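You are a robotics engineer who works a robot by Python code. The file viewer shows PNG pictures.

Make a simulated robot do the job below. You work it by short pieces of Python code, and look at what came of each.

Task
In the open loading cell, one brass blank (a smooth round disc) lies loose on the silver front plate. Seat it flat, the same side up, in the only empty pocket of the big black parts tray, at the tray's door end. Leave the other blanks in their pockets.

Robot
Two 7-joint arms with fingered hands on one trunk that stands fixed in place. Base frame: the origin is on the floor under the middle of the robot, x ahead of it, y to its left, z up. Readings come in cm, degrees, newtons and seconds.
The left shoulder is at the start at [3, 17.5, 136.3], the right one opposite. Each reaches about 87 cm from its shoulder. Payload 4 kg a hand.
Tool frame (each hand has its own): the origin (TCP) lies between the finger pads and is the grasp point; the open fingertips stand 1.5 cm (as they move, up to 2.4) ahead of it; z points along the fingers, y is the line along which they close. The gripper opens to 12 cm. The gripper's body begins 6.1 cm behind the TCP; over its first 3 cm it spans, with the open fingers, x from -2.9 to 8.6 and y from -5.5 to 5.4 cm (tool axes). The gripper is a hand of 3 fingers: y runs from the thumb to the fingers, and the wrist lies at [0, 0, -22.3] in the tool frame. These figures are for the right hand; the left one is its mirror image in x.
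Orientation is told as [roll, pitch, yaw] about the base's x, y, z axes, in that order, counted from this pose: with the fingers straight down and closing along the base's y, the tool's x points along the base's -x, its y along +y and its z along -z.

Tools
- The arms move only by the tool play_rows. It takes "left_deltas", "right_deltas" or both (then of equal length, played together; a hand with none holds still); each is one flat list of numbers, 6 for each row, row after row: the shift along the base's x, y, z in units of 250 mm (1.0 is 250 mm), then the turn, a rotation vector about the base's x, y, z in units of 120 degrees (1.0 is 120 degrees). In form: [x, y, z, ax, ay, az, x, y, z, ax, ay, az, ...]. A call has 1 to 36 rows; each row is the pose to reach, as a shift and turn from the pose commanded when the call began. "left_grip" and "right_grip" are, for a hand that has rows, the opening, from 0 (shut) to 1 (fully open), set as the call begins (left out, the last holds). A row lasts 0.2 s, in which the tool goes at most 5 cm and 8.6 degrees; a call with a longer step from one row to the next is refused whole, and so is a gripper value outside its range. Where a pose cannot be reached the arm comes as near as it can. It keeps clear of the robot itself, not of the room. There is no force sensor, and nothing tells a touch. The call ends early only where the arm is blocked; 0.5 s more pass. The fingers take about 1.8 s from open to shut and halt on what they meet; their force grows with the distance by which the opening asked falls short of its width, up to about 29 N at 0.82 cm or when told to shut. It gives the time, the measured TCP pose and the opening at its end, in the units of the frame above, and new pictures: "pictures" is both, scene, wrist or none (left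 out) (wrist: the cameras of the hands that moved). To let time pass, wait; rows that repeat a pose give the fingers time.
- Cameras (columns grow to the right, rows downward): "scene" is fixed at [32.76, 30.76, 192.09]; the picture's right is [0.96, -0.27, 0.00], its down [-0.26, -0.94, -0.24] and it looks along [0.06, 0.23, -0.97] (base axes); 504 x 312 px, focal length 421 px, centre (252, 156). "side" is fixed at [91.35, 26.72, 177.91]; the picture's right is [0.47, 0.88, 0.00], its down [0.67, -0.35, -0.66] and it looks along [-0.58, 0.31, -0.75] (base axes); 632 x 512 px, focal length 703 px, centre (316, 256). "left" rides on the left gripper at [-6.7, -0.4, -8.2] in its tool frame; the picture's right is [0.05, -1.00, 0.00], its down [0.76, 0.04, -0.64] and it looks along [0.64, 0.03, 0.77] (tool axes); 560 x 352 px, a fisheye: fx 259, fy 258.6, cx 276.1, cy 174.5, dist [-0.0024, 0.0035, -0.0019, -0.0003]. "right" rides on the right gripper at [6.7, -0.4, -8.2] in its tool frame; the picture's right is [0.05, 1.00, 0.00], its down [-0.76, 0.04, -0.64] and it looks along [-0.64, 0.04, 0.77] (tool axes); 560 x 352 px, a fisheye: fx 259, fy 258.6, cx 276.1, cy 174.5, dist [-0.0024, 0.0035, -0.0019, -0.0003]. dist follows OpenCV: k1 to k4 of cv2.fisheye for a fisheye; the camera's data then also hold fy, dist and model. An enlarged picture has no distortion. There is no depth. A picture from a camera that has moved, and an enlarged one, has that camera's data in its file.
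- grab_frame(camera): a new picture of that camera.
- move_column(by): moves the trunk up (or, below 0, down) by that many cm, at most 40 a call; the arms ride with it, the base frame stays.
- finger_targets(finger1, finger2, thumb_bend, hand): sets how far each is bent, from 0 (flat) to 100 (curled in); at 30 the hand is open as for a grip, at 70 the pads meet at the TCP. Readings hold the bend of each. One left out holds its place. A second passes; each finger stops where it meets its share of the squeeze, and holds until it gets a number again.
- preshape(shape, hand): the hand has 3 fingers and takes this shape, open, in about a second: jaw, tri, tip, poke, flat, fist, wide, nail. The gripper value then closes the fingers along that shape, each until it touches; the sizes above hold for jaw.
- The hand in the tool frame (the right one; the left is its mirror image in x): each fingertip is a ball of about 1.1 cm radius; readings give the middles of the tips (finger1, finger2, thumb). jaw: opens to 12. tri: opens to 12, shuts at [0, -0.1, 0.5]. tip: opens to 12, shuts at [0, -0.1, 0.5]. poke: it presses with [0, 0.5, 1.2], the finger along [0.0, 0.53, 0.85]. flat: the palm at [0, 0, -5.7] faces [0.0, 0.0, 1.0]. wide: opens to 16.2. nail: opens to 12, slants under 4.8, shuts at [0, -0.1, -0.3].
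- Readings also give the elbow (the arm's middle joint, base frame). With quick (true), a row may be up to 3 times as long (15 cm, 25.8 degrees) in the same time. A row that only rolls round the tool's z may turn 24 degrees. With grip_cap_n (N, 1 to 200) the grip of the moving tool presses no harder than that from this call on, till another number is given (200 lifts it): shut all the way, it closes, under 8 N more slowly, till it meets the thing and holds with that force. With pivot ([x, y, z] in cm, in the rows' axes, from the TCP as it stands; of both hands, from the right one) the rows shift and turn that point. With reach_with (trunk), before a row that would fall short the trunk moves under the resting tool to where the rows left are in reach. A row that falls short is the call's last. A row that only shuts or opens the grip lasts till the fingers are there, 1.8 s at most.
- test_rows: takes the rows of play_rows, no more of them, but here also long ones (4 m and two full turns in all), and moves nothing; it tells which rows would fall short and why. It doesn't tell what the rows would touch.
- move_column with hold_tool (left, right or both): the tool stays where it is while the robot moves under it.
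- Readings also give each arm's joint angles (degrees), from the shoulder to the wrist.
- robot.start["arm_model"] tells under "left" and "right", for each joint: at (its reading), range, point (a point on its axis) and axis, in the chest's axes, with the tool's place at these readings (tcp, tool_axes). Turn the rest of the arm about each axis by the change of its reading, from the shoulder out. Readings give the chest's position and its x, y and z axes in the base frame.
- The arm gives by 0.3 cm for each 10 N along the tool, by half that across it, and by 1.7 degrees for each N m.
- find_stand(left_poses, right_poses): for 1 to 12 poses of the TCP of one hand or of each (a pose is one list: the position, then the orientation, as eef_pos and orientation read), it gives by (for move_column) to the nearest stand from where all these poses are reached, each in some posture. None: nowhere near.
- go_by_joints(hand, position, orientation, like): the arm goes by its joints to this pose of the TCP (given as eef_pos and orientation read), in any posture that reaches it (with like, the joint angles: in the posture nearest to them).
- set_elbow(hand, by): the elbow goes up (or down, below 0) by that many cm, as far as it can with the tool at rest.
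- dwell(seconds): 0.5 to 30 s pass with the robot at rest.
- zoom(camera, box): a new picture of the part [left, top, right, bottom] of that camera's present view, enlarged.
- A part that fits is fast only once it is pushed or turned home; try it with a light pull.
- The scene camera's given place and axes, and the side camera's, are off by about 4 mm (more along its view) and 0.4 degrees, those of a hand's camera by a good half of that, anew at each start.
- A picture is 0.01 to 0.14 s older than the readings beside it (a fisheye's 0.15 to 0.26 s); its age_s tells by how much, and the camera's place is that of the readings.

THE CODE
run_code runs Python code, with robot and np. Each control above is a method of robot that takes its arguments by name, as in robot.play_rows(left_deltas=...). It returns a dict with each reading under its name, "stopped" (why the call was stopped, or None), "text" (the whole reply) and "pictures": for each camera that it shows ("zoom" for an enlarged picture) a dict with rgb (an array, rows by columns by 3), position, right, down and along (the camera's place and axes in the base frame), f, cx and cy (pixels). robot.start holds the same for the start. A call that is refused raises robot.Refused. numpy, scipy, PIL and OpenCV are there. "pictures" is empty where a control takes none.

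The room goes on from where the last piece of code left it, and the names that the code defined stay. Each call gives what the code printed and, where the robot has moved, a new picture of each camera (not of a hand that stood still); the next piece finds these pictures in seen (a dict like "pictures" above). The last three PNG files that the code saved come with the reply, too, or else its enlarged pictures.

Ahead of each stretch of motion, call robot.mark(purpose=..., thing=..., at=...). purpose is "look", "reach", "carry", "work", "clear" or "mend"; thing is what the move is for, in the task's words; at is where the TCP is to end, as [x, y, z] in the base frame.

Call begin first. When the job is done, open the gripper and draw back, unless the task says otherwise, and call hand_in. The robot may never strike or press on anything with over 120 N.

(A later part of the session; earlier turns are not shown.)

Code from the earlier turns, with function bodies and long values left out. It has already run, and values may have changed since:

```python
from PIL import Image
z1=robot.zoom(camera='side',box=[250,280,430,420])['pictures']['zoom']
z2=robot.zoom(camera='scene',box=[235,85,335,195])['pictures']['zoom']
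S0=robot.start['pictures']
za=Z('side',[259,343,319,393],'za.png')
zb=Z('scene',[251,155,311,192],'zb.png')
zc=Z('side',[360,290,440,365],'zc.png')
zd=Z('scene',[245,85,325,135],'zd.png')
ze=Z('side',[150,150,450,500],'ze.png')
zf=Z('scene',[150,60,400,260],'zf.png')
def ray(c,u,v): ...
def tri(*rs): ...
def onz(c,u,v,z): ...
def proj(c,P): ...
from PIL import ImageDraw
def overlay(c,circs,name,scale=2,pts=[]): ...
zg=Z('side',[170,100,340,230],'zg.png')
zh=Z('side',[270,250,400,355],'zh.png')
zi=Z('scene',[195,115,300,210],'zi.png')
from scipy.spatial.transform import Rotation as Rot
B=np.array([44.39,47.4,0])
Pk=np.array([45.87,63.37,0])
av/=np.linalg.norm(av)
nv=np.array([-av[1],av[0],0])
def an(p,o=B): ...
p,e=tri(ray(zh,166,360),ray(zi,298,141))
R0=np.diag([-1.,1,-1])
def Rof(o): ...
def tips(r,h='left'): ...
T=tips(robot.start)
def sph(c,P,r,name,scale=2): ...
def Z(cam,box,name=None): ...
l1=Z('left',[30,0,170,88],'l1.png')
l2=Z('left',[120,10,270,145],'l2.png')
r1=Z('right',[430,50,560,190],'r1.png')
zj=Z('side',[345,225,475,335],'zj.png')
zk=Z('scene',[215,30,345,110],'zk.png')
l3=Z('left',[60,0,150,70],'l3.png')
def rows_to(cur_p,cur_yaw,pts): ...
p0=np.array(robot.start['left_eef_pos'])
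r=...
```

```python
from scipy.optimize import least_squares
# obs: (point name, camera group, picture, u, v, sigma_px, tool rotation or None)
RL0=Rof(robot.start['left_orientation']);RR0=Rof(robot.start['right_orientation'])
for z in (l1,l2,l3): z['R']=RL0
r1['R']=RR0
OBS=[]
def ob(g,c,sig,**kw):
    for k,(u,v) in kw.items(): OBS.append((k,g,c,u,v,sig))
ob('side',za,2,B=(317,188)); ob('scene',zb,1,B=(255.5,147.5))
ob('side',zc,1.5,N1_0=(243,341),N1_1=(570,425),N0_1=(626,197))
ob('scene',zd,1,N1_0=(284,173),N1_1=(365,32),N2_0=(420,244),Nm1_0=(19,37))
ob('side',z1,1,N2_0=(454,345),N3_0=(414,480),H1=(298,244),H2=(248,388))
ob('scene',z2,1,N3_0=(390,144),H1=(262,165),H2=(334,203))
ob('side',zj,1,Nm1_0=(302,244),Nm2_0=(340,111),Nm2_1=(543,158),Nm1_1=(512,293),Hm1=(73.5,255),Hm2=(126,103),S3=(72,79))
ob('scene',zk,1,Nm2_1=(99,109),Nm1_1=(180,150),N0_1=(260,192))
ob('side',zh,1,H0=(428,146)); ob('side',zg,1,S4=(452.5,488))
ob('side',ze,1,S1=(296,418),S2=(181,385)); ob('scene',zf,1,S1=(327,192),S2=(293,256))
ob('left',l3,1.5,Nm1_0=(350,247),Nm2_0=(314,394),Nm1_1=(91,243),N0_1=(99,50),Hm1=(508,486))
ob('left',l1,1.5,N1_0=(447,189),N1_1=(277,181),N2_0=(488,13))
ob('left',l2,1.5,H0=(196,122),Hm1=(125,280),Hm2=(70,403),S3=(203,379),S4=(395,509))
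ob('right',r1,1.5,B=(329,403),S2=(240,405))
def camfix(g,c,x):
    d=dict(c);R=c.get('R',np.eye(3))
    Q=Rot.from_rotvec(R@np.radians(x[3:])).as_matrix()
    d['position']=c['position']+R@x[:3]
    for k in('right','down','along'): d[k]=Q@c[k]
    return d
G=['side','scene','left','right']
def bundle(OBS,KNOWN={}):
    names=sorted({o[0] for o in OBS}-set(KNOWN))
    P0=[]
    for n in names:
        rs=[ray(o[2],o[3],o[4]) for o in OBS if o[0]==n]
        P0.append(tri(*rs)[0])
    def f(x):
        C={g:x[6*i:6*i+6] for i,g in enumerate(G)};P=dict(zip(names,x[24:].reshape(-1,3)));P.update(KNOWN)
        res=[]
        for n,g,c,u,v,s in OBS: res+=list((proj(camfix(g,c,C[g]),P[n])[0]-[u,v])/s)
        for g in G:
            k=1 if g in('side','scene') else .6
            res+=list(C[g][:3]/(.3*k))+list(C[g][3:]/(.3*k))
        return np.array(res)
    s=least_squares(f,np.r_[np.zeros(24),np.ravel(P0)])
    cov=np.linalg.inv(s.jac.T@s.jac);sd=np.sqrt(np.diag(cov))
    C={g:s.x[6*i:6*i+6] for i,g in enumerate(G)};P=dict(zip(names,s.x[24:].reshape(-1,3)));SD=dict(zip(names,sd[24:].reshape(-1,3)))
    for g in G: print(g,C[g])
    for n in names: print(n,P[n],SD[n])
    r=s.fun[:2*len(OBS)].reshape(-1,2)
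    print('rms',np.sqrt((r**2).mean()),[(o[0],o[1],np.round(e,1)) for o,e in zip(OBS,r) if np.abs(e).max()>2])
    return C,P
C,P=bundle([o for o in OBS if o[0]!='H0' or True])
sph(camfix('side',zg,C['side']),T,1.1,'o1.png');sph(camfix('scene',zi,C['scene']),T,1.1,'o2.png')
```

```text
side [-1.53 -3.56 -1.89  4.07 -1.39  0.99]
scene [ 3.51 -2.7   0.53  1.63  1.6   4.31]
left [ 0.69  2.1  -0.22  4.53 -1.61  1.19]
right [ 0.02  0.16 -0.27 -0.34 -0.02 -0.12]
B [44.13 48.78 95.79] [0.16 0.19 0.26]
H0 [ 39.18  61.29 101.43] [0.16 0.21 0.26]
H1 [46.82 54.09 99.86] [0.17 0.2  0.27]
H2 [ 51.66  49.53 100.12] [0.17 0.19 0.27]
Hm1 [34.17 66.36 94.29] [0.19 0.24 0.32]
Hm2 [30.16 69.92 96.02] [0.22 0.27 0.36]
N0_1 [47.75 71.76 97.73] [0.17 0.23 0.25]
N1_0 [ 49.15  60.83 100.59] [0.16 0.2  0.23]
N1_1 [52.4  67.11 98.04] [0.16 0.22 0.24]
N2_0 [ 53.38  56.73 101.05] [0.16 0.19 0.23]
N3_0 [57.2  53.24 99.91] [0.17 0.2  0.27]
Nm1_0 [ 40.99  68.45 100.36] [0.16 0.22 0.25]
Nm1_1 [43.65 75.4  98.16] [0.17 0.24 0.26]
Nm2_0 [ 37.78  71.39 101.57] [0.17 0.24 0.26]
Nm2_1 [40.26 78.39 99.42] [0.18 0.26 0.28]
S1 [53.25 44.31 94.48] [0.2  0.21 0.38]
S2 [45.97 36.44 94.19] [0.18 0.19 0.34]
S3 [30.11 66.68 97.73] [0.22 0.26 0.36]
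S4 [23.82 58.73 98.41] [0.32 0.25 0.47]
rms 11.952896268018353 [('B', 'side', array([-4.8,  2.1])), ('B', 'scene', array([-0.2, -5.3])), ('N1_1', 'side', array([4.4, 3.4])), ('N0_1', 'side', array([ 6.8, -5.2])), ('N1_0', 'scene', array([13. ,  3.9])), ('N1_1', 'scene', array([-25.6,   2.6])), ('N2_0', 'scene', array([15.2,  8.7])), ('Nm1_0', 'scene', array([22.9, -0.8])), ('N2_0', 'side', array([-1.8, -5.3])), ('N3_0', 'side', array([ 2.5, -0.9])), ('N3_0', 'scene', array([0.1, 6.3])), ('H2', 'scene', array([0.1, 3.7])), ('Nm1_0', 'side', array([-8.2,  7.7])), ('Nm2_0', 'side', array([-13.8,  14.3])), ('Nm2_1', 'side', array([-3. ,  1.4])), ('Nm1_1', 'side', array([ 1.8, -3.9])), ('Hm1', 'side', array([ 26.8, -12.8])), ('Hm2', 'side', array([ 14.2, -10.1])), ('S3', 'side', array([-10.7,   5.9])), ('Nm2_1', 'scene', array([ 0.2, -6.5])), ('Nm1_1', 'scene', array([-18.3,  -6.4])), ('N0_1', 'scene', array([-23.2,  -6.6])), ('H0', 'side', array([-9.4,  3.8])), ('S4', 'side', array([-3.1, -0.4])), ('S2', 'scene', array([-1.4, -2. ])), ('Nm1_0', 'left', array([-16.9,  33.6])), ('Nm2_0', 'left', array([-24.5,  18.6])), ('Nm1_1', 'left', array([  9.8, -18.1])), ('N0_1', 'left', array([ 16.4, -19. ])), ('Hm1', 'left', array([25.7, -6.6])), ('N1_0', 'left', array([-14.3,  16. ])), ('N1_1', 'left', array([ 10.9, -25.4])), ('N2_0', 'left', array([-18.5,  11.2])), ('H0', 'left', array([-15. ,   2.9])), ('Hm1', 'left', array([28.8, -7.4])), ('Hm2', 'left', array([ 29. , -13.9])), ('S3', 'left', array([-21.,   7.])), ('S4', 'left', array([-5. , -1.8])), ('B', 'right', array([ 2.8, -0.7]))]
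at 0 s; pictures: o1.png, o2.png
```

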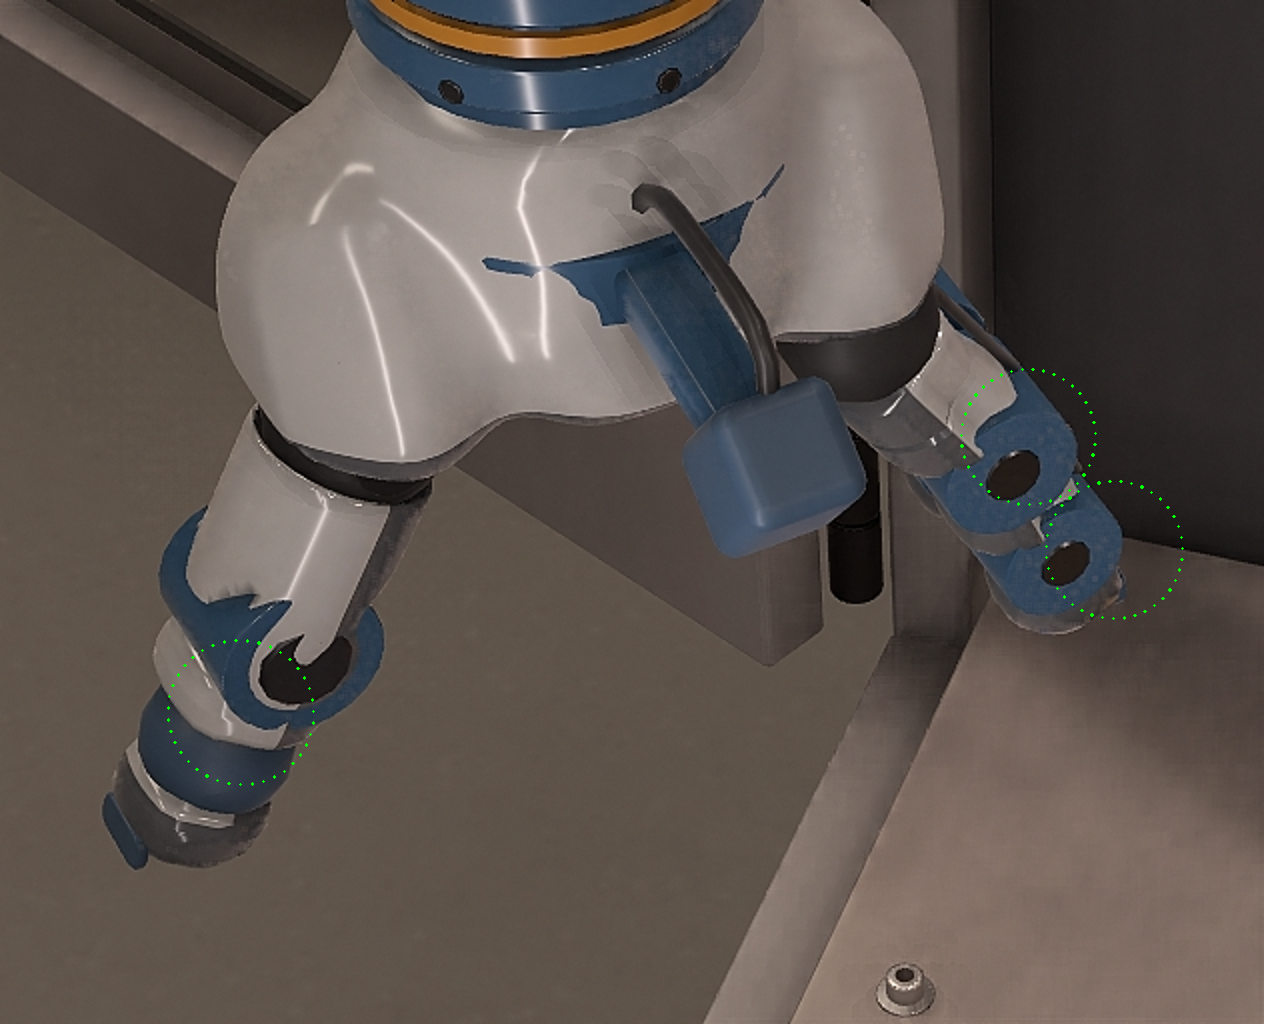

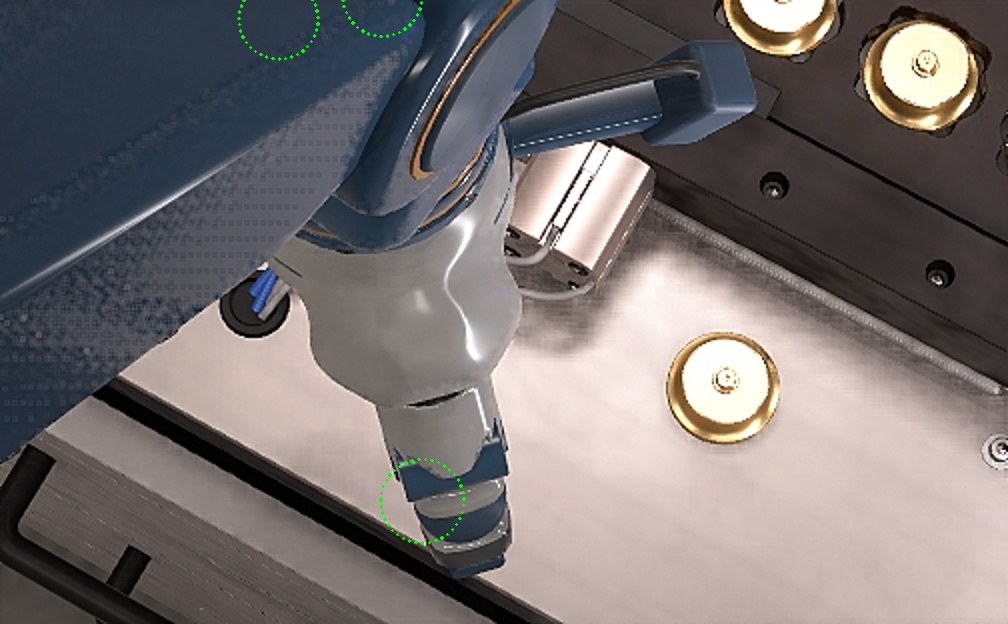

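```python
O2=[]
for o in OBS:
    n=o[0]
    if o[2] is zj and n=='Hm1': n='H0'
    elif o[2] is zj and n=='Hm2': n='Hm1'
    if n=='Hm2': continue
    O2.append((n,)+o[1:])
OBS=O2
C,P=bundle(OBS)
sph(camfix('side',zg,C['side']),T,1.1,'o1.png');sph(camfix('scene',zi,C['scene']),T,1.1,'o2.png')
```

```text
side [-1.6  -1.66 -0.32  3.63 -2.63  3.37]
scene [ 2.69 -1.95  0.14  1.08  1.04  4.56]
left [ 0.43  1.41 -0.    2.98 -0.07  2.6 ]
right [-0.04 -0.11 -0.06 -0.01 -0.05 -0.06]
B [44.23 48.67 94.85] [0.16 0.19 0.26]
H0 [ 39.01  61.03 101.06] [0.16 0.21 0.26]
H1 [46.83 53.98 99.32] [0.17 0.2  0.27]
H2 [51.76 49.64 99.44] [0.17 0.19 0.27]
Hm1 [ 35.09  64.64 102.35] [0.17 0.22 0.28]
N0_1 [47.7  71.22 98.32] [0.17 0.23 0.25]
N1_0 [ 49.03  60.75 100.26] [0.16 0.2  0.24]
N1_1 [52.26 66.94 98.11] [0.16 0.22 0.24]
N2_0 [ 53.26  56.85 100.36] [0.16 0.19 0.23]
N3_0 [57.3  53.54 99.49] [0.17 0.2  0.27]
Nm1_0 [ 40.97  67.92 100.66] [0.16 0.22 0.25]
Nm1_1 [43.77 74.41 99.24] [0.17 0.24 0.25]
Nm2_0 [ 38.15  70.24 102.63] [0.17 0.23 0.25]
Nm2_1 [40.06 77.43 99.84] [0.18 0.25 0.28]
S1 [53.53 44.46 93.34] [0.2  0.21 0.39]
S2 [46.29 36.28 92.8 ] [0.18 0.19 0.35]
S3 [30.04 65.97 97.57] [0.22 0.26 0.36]
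S4 [18.97 60.32 91.65] [0.46 0.32 0.66]
rms 9.316867517745871 [('N1_0', 'side', array([-2.4, -0.7])), ('N1_1', 'side', array([1.9, 4.2])), ('N0_1', 'side', array([ 8.6, -8. ])), ('N1_0', 'scene', array([11. ,  3.4])), ('N1_1', 'scene', array([-26.4,  -0.5])), ('N2_0', 'scene', array([10.7,  7.9])), ('Nm1_0', 'scene', array([25.5, -0.4])), ('N2_0', 'side', array([-5.5, -1.9])), ('N3_0', 'scene', array([0.1, 2.7])), ('H2', 'scene', array([0.2, 2.7])), ('Nm1_0', 'side', array([-1.5,  3.7])), ('Nm2_0', 'side', array([-7.5,  8.5])), ('Nm1_1', 'side', array([ 5.9, -9.3])), ('Nm2_1', 'scene', array([ 0. , -3.1])), ('Nm1_1', 'scene', array([-13. ,  -7.2])), ('N0_1', 'scene', array([-21.1,  -8.3])), ('S4', 'side', array([5.1, 0.5])), ('Nm1_0', 'left', array([-5.9, 32. ])), ('Nm2_0', 'left', array([-13.4,  11.8])), ('Nm1_1', 'left', array([ 16.7, -22.1])), ('N0_1', 'left', array([ 19.9, -21.8])), ('N1_0', 'left', array([-14.6,  15. ])), ('N1_1', 'left', array([  9.6, -26.3])), ('N2_0', 'left', array([-23.6,  10.3])), ('H0', 'left', array([-4.1,  1.1])), ('S4', 'left', array([9.7, 2.7])), ('B', 'right', array([ 2.5, -1.3])), ('S2', 'right', array([-3.5,  1.8]))]
at 0 s; pictures: o1.png, o2.png
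```

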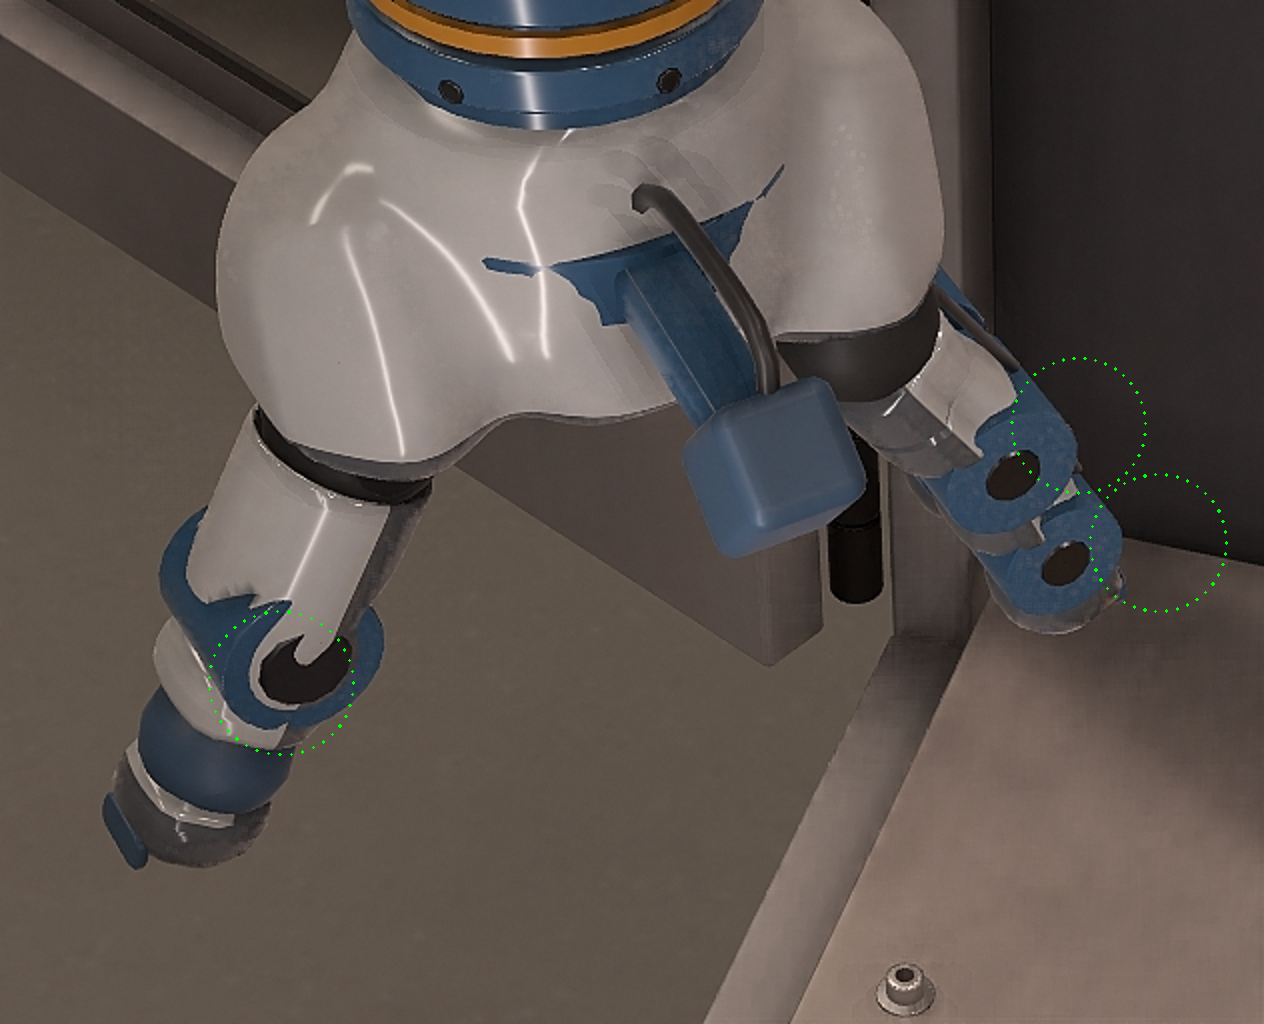

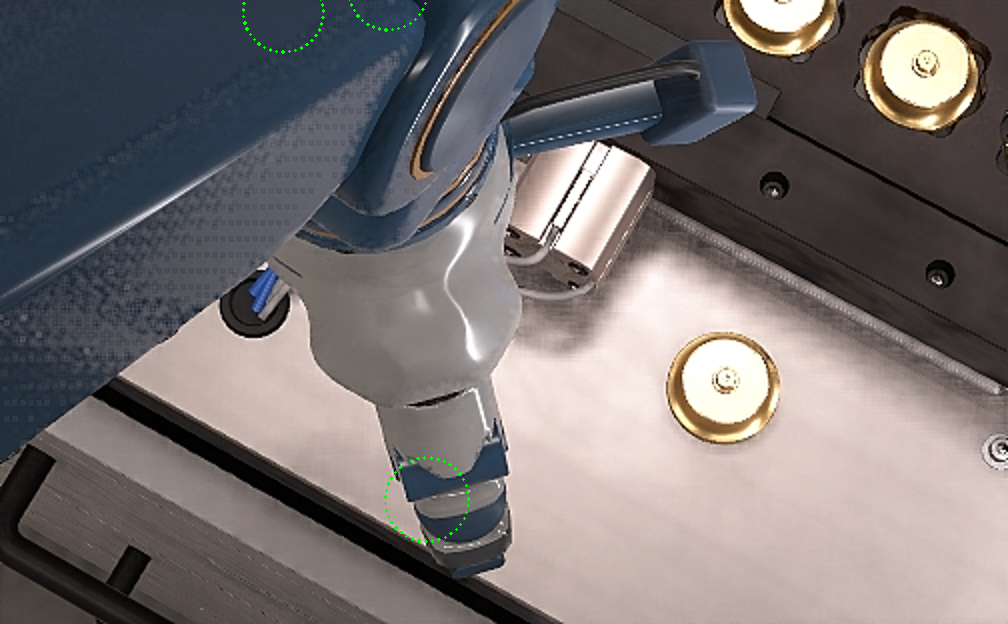

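```python
O2=[]
for o in OBS:
    n=o[0]
    if o[2] is l3: n={'Nm1_1':'Nm2_1','N0_1':'Nm1_1'}.get(n,n)
    if o[2] is l1: n={'N1_1':'N0_1'}.get(n,n)
    O2.append((n,)+o[1:])
OBS=O2
C,P=bundle(OBS)
sph(camfix('side',zg,C['side']),T,1.1,'o1.png');sph(camfix('scene',zi,C['scene']),T,1.1,'o2.png')
```

```text
side [ 0.11  0.   -0.08 -0.03 -0.23 -0.01]
scene [-0.08  0.   -0.01  0.04  0.15 -0.07]
left [-0.02 -0.04  0.1   0.07 -0.01  0.01]
right [ 0.03  0.04 -0.14 -0.16  0.01 -0.06]
B [44.24 47.66 96.34] [0.16 0.19 0.26]
H0 [ 38.86  61.36 100.15] [0.17 0.21 0.27]
H1 [ 47.25  53.   100.24] [0.17 0.19 0.26]
H2 [ 51.82  48.45 100.3 ] [0.16 0.19 0.26]
Hm1 [ 34.25  65.95 100.14] [0.18 0.24 0.3 ]
N0_1 [ 50.34  68.36 100.27] [0.16 0.22 0.24]
N1_0 [ 49.7   59.87 100.24] [0.16 0.2  0.24]
N1_1 [ 54.25  64.38 100.25] [0.16 0.21 0.24]
N2_0 [ 53.72  55.88 100.28] [0.16 0.19 0.23]
N3_0 [ 57.65  51.9  100.14] [0.17 0.2  0.26]
Nm1_0 [ 41.77  67.72 100.2 ] [0.16 0.22 0.25]
Nm1_1 [ 46.37  72.26 100.28] [0.16 0.23 0.25]
Nm2_0 [ 37.79  71.69 100.25] [0.17 0.25 0.27]
Nm2_1 [ 42.36  76.27 100.22] [0.17 0.25 0.25]
S1 [53.11 42.84 94.73] [0.19 0.2  0.37]
S2 [45.42 35.19 94.85] [0.18 0.19 0.33]
S3 [28.5  67.58 94.76] [0.25 0.28 0.41]
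S4 [20.68 59.79 94.63] [0.49 0.33 0.7 ]
rms 0.4112161653632339 [('B', 'right', array([2.2, 0.4]))]
at 0 s; pictures: o1.png, o2.png
```

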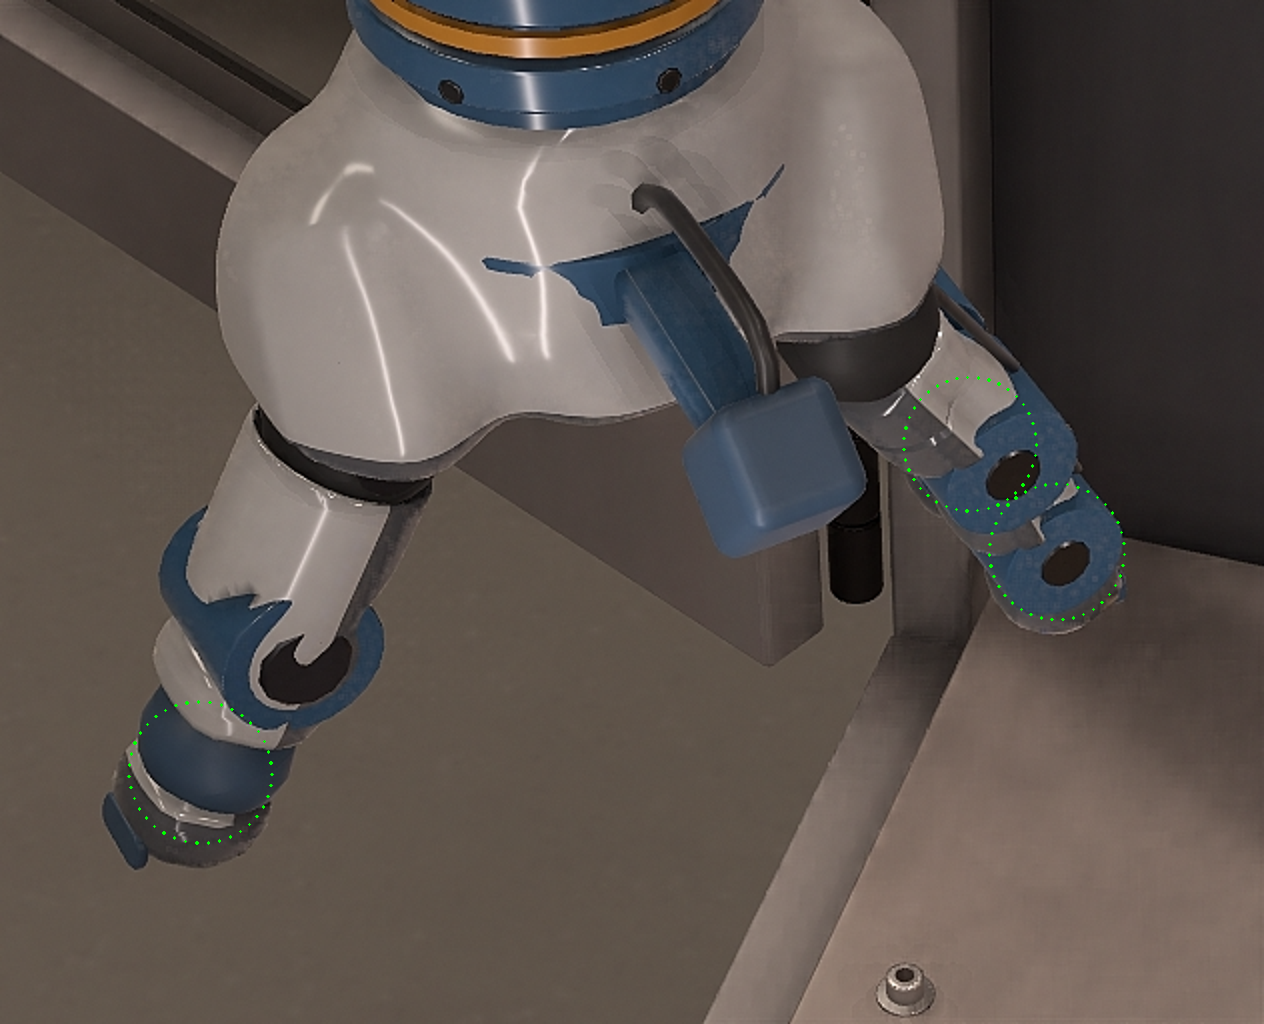

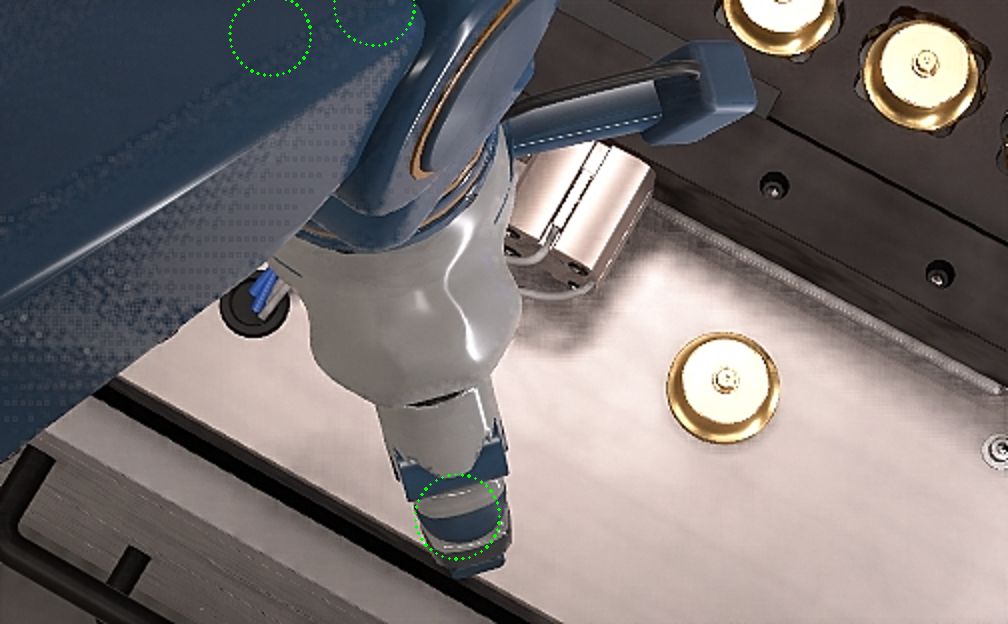

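```python
def mj(s): return s*s*(3-2*s)
cmd_p=p0.copy();cmd_yaw=0.0
def play(pts,grip=None,**kw):
    global cmd_p,cmd_yaw,last
    a=dict(left_deltas=rows_to(cmd_p,cmd_yaw,pts),**kw)
    if grip is not None: a['left_grip']=grip
    last=robot.play_rows(**a)
    cmd_p=np.array(pts[-1][:3],float);cmd_yaw=pts[-1][3]
    show(last);return last
def show(r):
    print('stopped',r['stopped'],'t',r['time_s'])
    for k in('eef_pos','orientation','finger_gap','bend','fingertips','joint angles','elbow'): print(k,r['left_'+k])
tgt=np.array([44.24,47.66,106.0])
N=21;pts=[]
for i in range(1,N+1):
    s=i/N
    # trapezoid-like easing for the turn
    w=0.5*mj(s)+0.5*s
    xy=p0[:2]+(tgt[:2]-p0[:2])*mj(min(1,s*1.15))
    z=p0[2]+(tgt[2]-p0[2])*mj(s**1.4)
    pts.append((xy[0],xy[1],z,-125*w))
print(np.abs(np.diff([0]+[p[3] for p in pts])).max())
robot.mark(purpose='reach',thing='loose brass blank',at=[44.24,47.66,106.0])
play(pts,grip=0.39)
```

```text
7.4371018248569385
stopped None t 4.7
eef_pos [44.5, 47.75, 105.95]
orientation [-0.1, 0.0, -124.8]
finger_gap 4.61
bend [54.0, 54.0, 54.0]
fingertips [[-1.53, 3.42, 0.48], [1.54, 3.37, 0.47], [-0.01, -3.58, 0.29]]
joint angles [38.1, 46.0, 1.9, 85.9, -28.2, 39.2, -51.1]
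elbow [24.13, 39.81, 150.4]
at 5 s; pictures: scene, left, side
```

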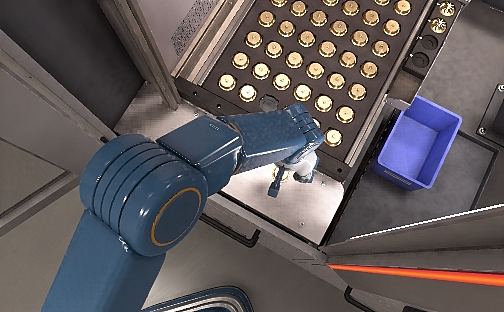

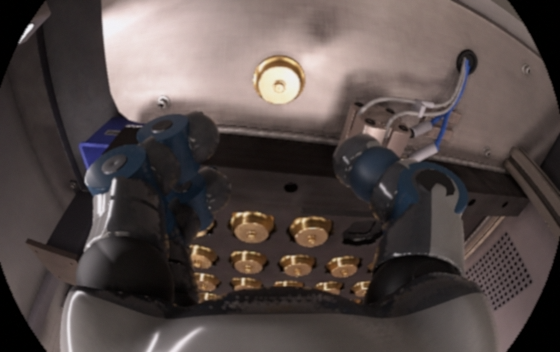

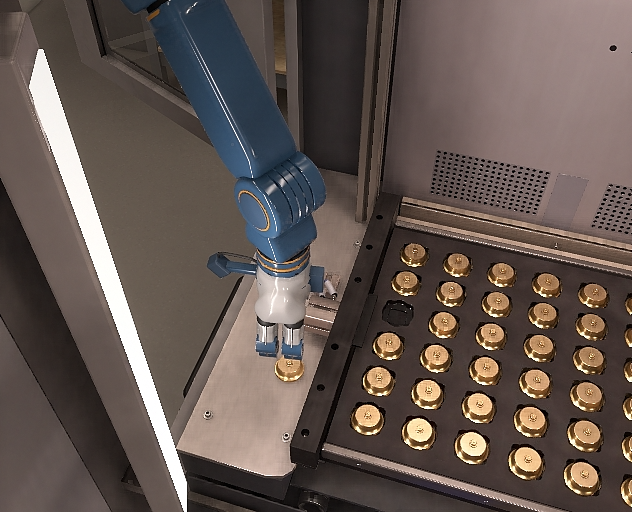

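```python
g=robot.grab_frame(camera='left');print(g['text']);print(g.keys())
h1=Z('left',[235,40,325,125],'h1.png')
h2=Z('left',[210,165,390,290],'h2.png')
h3=Z('left',[80,80,240,240],'h3.png')
print({a:b for a,b in h1.items() if a!='rgb'})
```

```text
taken
dict_keys(['stopped', 'text', 'taken', 'pictures'])
{'position': array([ 40.32,  42.48, 114.1 ]), 'right': array([-0.79,  0.61,  0.  ]), 'down': array([0.47, 0.6 , 0.64]), 'along': array([ 0.39,  0.51, -0.76]), 'f': 1445.9, 'cx': 254.8, 'cy': 840.2, 'age_s': 0.202}
at 5 s; pictures: h1.png, h2.png, h3.png
```

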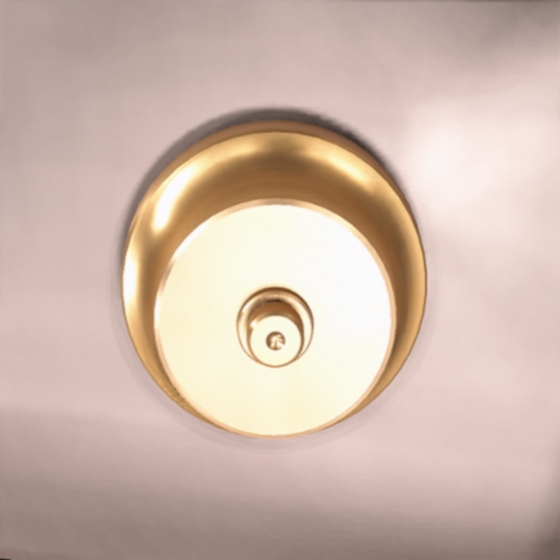

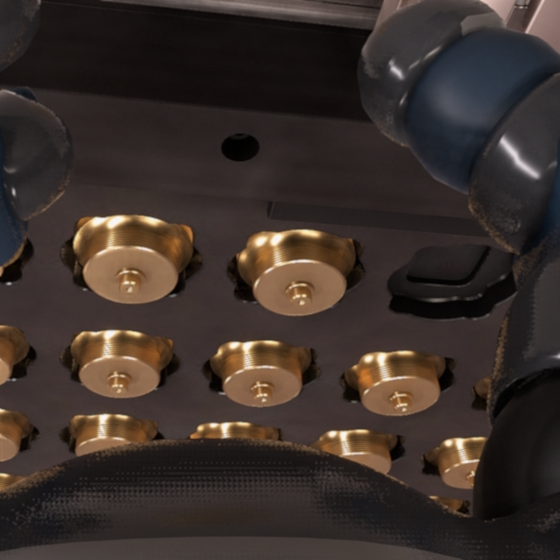

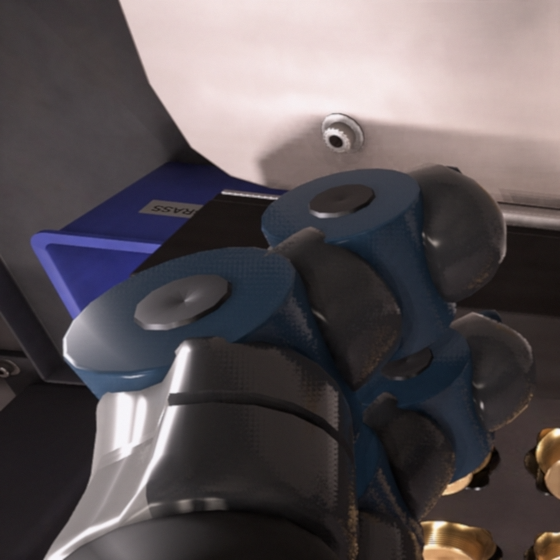

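```python
h4=Z('left',[320,90,500,250],'h4.png')
h5=Z('side',[235,295,345,390],'h5.png')
h6=Z('scene',[250,135,340,205],'h6.png')
```

```text
at 5 s; pictures: h4.png, h5.png, h6.png
```

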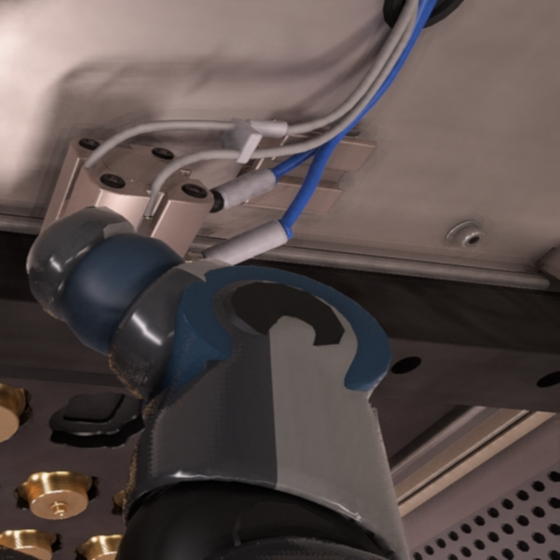

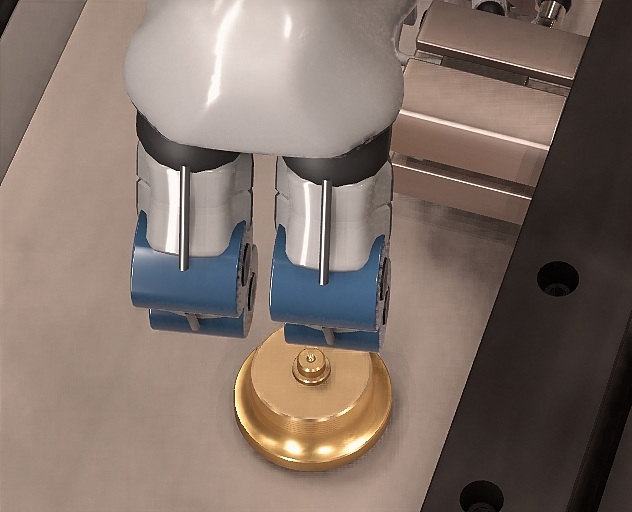

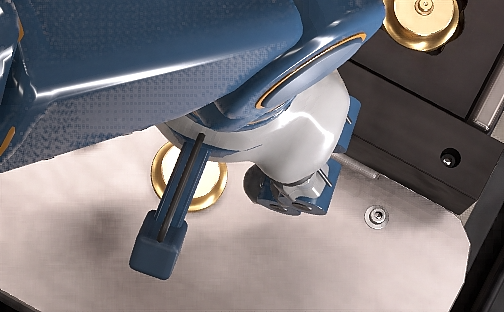

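```python
RL1=Rof(last['left_orientation']);hover1=last
for z in (l1,l2,l3): z['pose']=0; z['tcp']=np.array(robot.start['left_eef_pos'])
for z in (h1,h2,h3,h4): z['R']=RL1; z['pose']=1; z['tcp']=np.array(last['left_eef_pos'])
ob('left',h1,1.5,B=(276,341.5))
ob('left',h2,1.2,N2_0=(128,287),N1_0=(300,299),H1=(240,147),N2_1=(117,387),N1_1=(262,397),N0_1=(403,407))
ob('left',h3,1.5,S1=(337,141))
ob('left',h4,1.5,S3=(473,238),H0=(406,365))
OBS=[o for o in OBS if o[0]!='N2_1']
def camfix2(g,c,x,e=None):
    d=camfix(g,c,x)
    if e is not None:
        Q=Rot.from_rotvec(np.radians(e[3:])).as_matrix()
        d['position']=c['tcp']+e[:3]+Q@(d['position']-c['tcp'])
        for k in('right','down','along'): d[k]=Q@d[k]
    return d
def bundle(OBS,verbose=True):
    names=sorted({o[0] for o in OBS})
    NP=max(o[2].get('pose',0) for o in OBS)+1
    P0=[tri(*[ray(o[2],o[3],o[4]) for o in OBS if o[0]==n])[0] for n in names]
    k0=24+6*NP
    def f(x):
        C={g:x[6*i:6*i+6] for i,g in enumerate(G)};E=x[24:k0].reshape(-1,6);P=dict(zip(names,x[k0:].reshape(-1,3)))
        res=[]
        for n,g,c,u,v,s in OBS: res+=list((proj(camfix2(g,c,C[g],E[c['pose']] if 'pose' in c else None),P[n])[0]-[u,v])/s)
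        for g in G:
            k=1 if g in('side','scene') else .55
            res+=list(C[g][:3]/(.35*k))+list(C[g][3:]/(.3*k))
        res+=list((E/np.array([.07,.07,.07,.1,.1,.1])).ravel())
        return np.array(res)
    s=least_squares(f,np.r_[np.zeros(k0),np.ravel(P0)])
    cov=np.linalg.inv(s.jac.T@s.jac);sd=np.sqrt(np.diag(cov))
    C={g:s.x[6*i:6*i+6] for i,g in enumerate(G)};P=dict(zip(names,s.x[k0:].reshape(-1,3)));SD=dict(zip(names,sd[k0:].reshape(-1,3)));E=s.x[24:k0].reshape(-1,6)
    for i,g in enumerate(G): print(g,C[g],sd[6*i:6*i+6])
    print(E)
    if verbose:
        for n in names: print(n,P[n],SD[n])
    r=s.fun[:2*len(OBS)].reshape(-1,2)
    print('rms',np.sqrt((r**2).mean()),[(o[0],o[1],np.round(e,1)) for o,e in zip(OBS,r) if np.abs(e).max()>2])
    return C,P,E
C,P,E=bundle(OBS)
def cf(c,g): return camfix2(g,c,C[g],E[c['pose']] if 'pose' in c else None)
def totool(p,r): return Rof(r['left_orientation']).T@(np.array(p)-np.array(r['left_eef_pos']))
def on_tool_x(c,u,v,x,r):
    o,d=ray(c,u,v);R=Rof(r['left_orientation']);o=totool(o,r);d=R.T@d
    return o+d*(x-o[0])/d[0]
c3=camfix('left',h3,C['left']);c4=camfix('left',h4,C['left'])
print('finger DIP',on_tool_x(c3,342,200,-2.8,last),'edge',on_tool_x(c3,262,225,-2.7,last))
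print('finger PIP',on_tool_x(c3,184,300,-2.85,last),'edge',on_tool_x(c3,64,350,-2.75,last))
print('thumb IP',on_tool_x(c4,287,312,-1.4,last),'edge',on_tool_x(c4,390,350,-1.4,last))
T1=tips(last)
sph(c3,T1,1.1,'o1.png',1);sph(c4,T1,1.1,'o2.png',1)
```

```text
side [-0.66  1.08  0.56 -1.77  0.5  -1.5 ] [0.25 0.23 0.26 0.16 0.14 0.15]
scene [ 0.74 -0.48 -1.23  0.38  0.61  0.32] [0.28 0.26 0.26 0.17 0.17 0.15]
left [ 0.41  0.18  0.46  0.08  0.27 -0.06] [0.07 0.07 0.16 0.12 0.12 0.13]
right [ 0.17  0.57 -0.66 -0.65  0.03 -0.15] [0.14 0.17 0.17 0.15 0.15 0.15]
[[-0.05 -0.06  0.35 -0.03 -0.1  -0.59]
 [ 0.07 -0.04 -0.41  0.16 -0.11  0.62]]
B [43.98 47.21 98.85] [0.07 0.07 0.21]
H0 [ 37.84  61.4  101.12] [0.08 0.1  0.21]
H1 [ 46.79  52.37 101.39] [0.08 0.08 0.2 ]
H2 [ 51.18  47.95 101.93] [0.1  0.09 0.23]
Hm1 [ 33.89  65.84 100.8 ] [0.1  0.13 0.24]
N0_1 [ 49.93  67.91 100.45] [0.09 0.12 0.21]
N1_0 [ 49.18  59.39 100.77] [0.08 0.09 0.2 ]
N1_1 [ 53.71  63.88 100.56] [0.09 0.11 0.21]
N2_0 [ 53.    55.48 100.8 ] [0.08 0.09 0.2 ]
N3_0 [ 56.89  51.29 101.32] [0.1  0.1  0.23]
Nm1_0 [ 41.4   67.35 100.77] [0.08 0.12 0.21]
Nm1_1 [ 45.97  71.95 100.51] [0.09 0.13 0.21]
Nm2_0 [ 37.4   71.62 100.53] [0.1  0.14 0.23]
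Nm2_1 [ 42.06  76.03 100.35] [0.1  0.14 0.22]
S1 [52.22 43.26 96.21] [0.1  0.08 0.22]
S2 [44.85 34.87 97.59] [0.12 0.11 0.29]
S3 [28.49 67.53 95.13] [0.13 0.15 0.26]
S4 [22.04 59.09 97.93] [0.37 0.2  0.51]
rms 7.747302395207555 [('B', 'side', array([ 3.5, -4.3])), ('B', 'scene', array([ 7.4, -5. ])), ('N1_0', 'side', array([-0.4,  7.7])), ('N1_1', 'side', array([1. , 3.5])), ('N0_1', 'side', array([-0.2,  5.4])), ('N1_0', 'scene', array([-2.2,  3.3])), ('N1_1', 'scene', array([-0.1,  3.7])), ('N2_0', 'scene', array([-5. ,  4.1])), ('Nm1_0', 'scene', array([-2.1, -4.4])), ('N2_0', 'side', array([2.2, 3.9])), ('H1', 'side', array([-3.6,  7.5])), ('N3_0', 'scene', array([0.6, 3.3])), ('H1', 'scene', array([0.4, 2.6])), ('Nm1_0', 'side', array([-3.3,  1.8])), ('H0', 'side', array([ -3.7, -16.8])), ('S3', 'side', array([ 5.8, 14.4])), ('Nm2_1', 'scene', array([-0.4, -3.2])), ('H0', 'side', array([ -4.6, -18. ])), ('S1', 'side', array([11.2, -3.8])), ('S1', 'scene', array([-2.9, -2.9])), ('Nm2_1', 'left', array([ 2. , -2.2])), ('Hm1', 'left', array([-2.1,  1.2])), ('N1_0', 'left', array([ 1.9, -4.5])), ('N0_1', 'left', array([ 2.4, -2.1])), ('N2_0', 'left', array([ 2.9, -3.1])), ('H0', 'left', array([-2.8, 15.6])), ('S3', 'left', array([-1.7, -4.1])), ('B', 'right', array([3.7, 1.7])), ('B', 'left', array([ 0.2, -6.1])), ('N2_0', 'left', array([3.4, 3.6])), ('N1_0', 'left', array([10.7,  5.5])), ('H1', 'left', array([5.5, 4.3])), ('N1_1', 'left', array([5.9, 4.2])), ('N0_1', 'left', array([9. , 3.4])), ('S1', 'left', array([-3.6, -4.6])), ('S3', 'left', array([21.3, -0.6])), ('H0', 'left', array([-61.7,  -5.7]))]
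finger DIP [-2.8   3.5  -0.99] edge [-2.7   4.35 -1.31]
finger PIP [-2.85  4.28 -2.9 ] edge [-2.75  5.12 -3.44]
thumb IP [-1.4  -4.98 -2.59] edge [-1.4  -5.8  -3.32]
at 5 s; pictures: o1.png, o2.png
```

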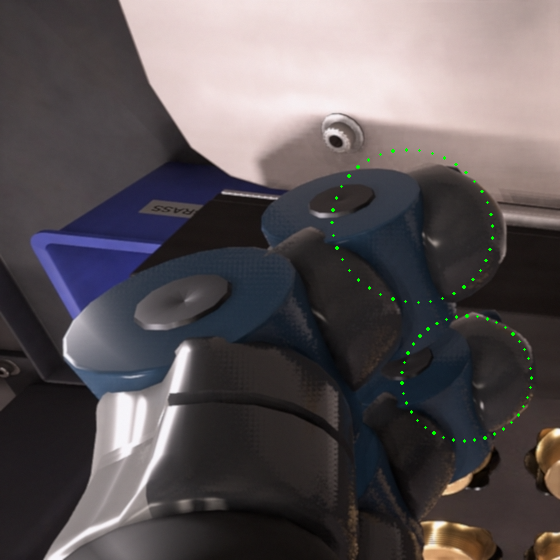

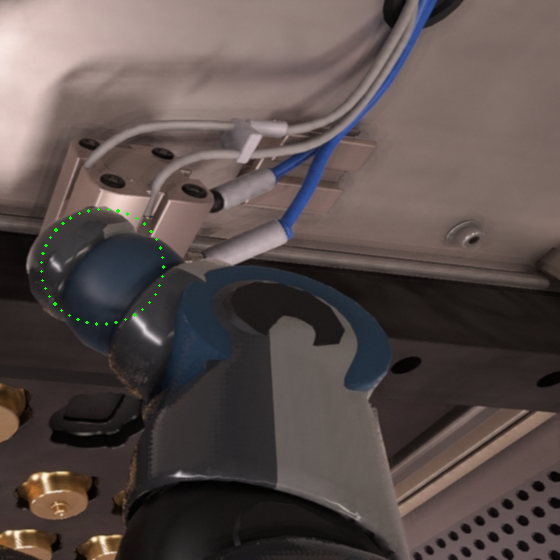

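```python
OBS=[(('Hm1',)+o[1:]) if (o[2] is h4 and o[0]=='H0') else o for o in OBS]
C,P,E=bundle(OBS)
c3=camfix('left',h3,C['left']);c4=camfix('left',h4,C['left'])
print('finger DIP',on_tool_x(c3,342,200,-2.8,last),'edge',on_tool_x(c3,262,225,-2.7,last))
print('finger PIP',on_tool_x(c3,184,300,-2.85,last),'edge',on_tool_x(c3,64,350,-2.75,last))
print('thumb IP',on_tool_x(c4,287,312,-1.4,last),'edge',on_tool_x(c4,390,350,-1.4,last))
sph(c3,T1,1.1,'o1.png',1);sph(c4,T1,1.1,'o2.png',1)
b=P['B']
overlay(cf(h1,'left'),[(b[0],b[1],b[2]-0.58,1.55,'red'),(b[0],b[1],b[2]-1.7,2.02,'blue'),(b[0],b[1],b[2]-2.1,2.02,'green'),(b[0],b[1],b[2],.33,'cyan')],'o3.png')
```

```text
side [ 0.35  0.   -0.14  0.01 -0.14 -0.1 ] [0.25 0.23 0.26 0.16 0.14 0.15]
scene [-0.08  0.06  0.    0.12  0.15 -0.21] [0.28 0.27 0.26 0.16 0.17 0.15]
left [-0.2   0.07  0.13 -0.09  0.13 -0.05] [0.08 0.07 0.16 0.11 0.12 0.13]
right [ 0.03  0.06 -0.17 -0.16  0.   -0.05] [0.15 0.18 0.18 0.14 0.15 0.15]
[[ 0.    0.01 -0.04 -0.02  0.03 -0.07]
 [-0.01 -0.02  0.02 -0.   -0.05  0.09]]
B [44.29 47.85 96.24] [0.07 0.07 0.22]
H0 [ 38.97  61.55 100.11] [0.08 0.1  0.22]
H1 [ 47.34  53.17 100.18] [0.08 0.09 0.2 ]
H2 [ 51.89  48.61 100.2 ] [0.1  0.09 0.24]
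Hm1 [ 34.37  66.13 100.16] [0.09 0.12 0.22]
N0_1 [ 50.45  68.55 100.19] [0.09 0.12 0.21]
N1_0 [ 49.8   60.04 100.14] [0.08 0.1  0.21]
N1_1 [ 54.38  64.54 100.18] [0.09 0.11 0.21]
N2_0 [ 53.82  56.04 100.18] [0.09 0.09 0.2 ]
N3_0 [ 57.74  52.05 100.03] [0.1  0.1  0.24]
Nm1_0 [ 41.87  67.92 100.15] [0.08 0.12 0.22]
Nm1_1 [ 46.49  72.46 100.21] [0.09 0.13 0.21]
Nm2_0 [ 37.89  71.91 100.2 ] [0.1  0.14 0.23]
Nm2_1 [ 42.47  76.48 100.16] [0.1  0.14 0.22]
S1 [53.22 42.97 94.76] [0.1  0.08 0.23]
S2 [45.45 35.34 94.73] [0.13 0.11 0.3 ]
S3 [28.58 67.8  94.71] [0.13 0.15 0.27]
S4 [20.75 60.   94.62] [0.4  0.22 0.56]
rms 0.4382343397703548 [('B', 'right', array([2.2, 0.5]))]
finger DIP [-2.8   4.09 -0.12] edge [-2.7   5.07 -0.53]
finger PIP [-2.85  5.01 -2.37] edge [-2.75  5.97 -3.03]
thumb IP [-1.4  -5.67 -2.25] edge [-1.4  -6.6  -3.07]
at 5 s; pictures: o1.png, o2.png, o3.png
```

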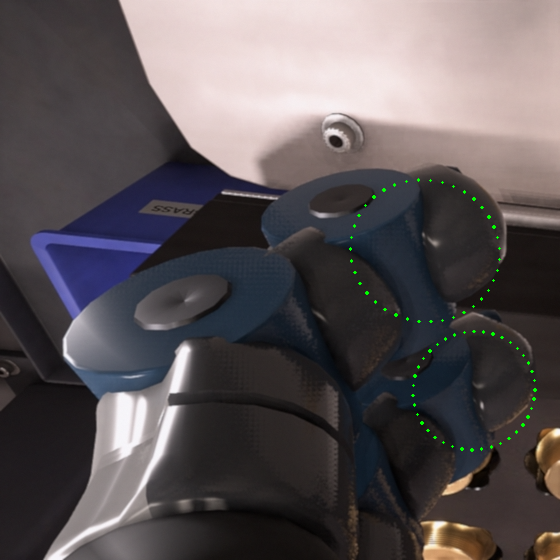

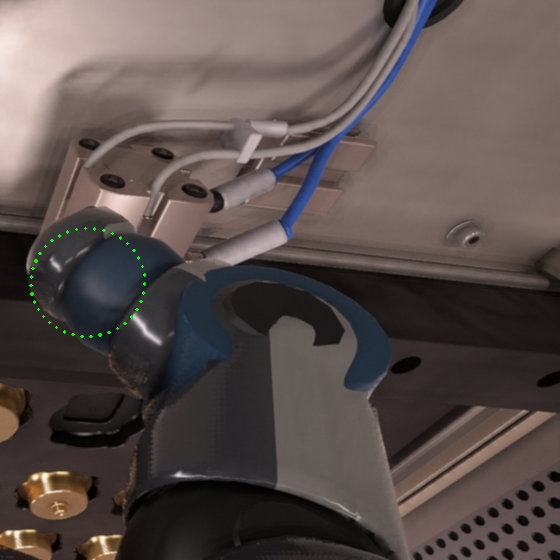

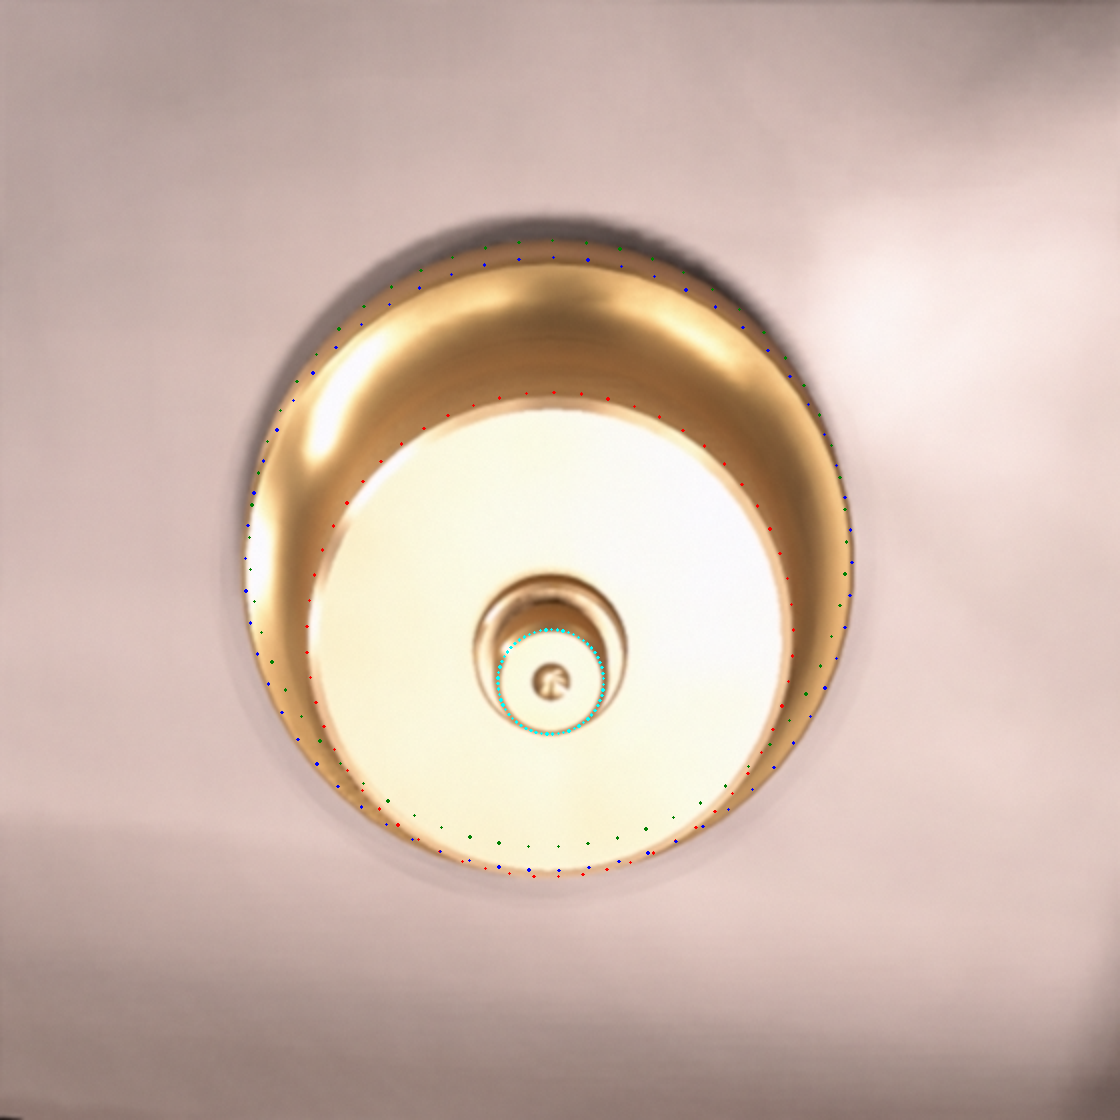

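```python
w1=Z('side',[215,165,325,290],'w1.png')
w2=Z('scene',[285,115,335,170],'w2.png')
w3=Z('scene',[130,175,210,255],'w3.png')
AM=robot.start['arm_model']['left']
def fk(q):
    pts=[np.array(p,float) for p in AM['point']];ax=[np.array(a,float) for a in AM['axis']]
    tcp=np.array(AM['tcp'],float);A=np.array(AM['tool_axes'],float)
    for i in range(7):
        Q=Rot.from_rotvec(ax[i]/np.linalg.norm(ax[i])*np.radians(q[i]-AM['at'][i])).as_matrix()
        for j in range(i+1,7): pts[j]=pts[i]+Q@(pts[j]-pts[i]);ax[j]=Q@ax[j]
        tcp=pts[i]+Q@(tcp-pts[i]);A=A@Q.T
    return pts,ax,tcp,A
for r in (robot.start,last):
    pts_,ax_,tcp_,A_=fk(r['left_joint angles'])
    print(r['chest position'],r['chest axes'],tcp_+r['chest position'],r['left_eef_pos'],ax_[5],ax_[3],pts_[5]+r['chest position'])
```

```text
[0.03, 0.18, 136.33] [[1.0, 0.0004, -0.0003], [-0.0004, 1.0, -0.0001], [0.0003, 0.0001, 1.0]] [ 33.53  49.1  120.62] [33.54, 48.96, 120.65] [-0.62  0.78  0.  ] [-0.7  0.7 -0.1] [ 33.55  49.08 142.88]
[0.04, 0.18, 136.33] [[1.0, 0.0003, -0.0004], [-0.0003, 1.0, -0.0001], [0.0004, 0.0001, 1.0]] [ 44.37  47.75 106.02] [44.5, 47.75, 105.95] [-0.28  0.96  0.  ] [-0.6   0.74 -0.3 ] [ 44.37  47.72 128.28]
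at 5 s; pictures: w1.png, w2.png, w3.png
```

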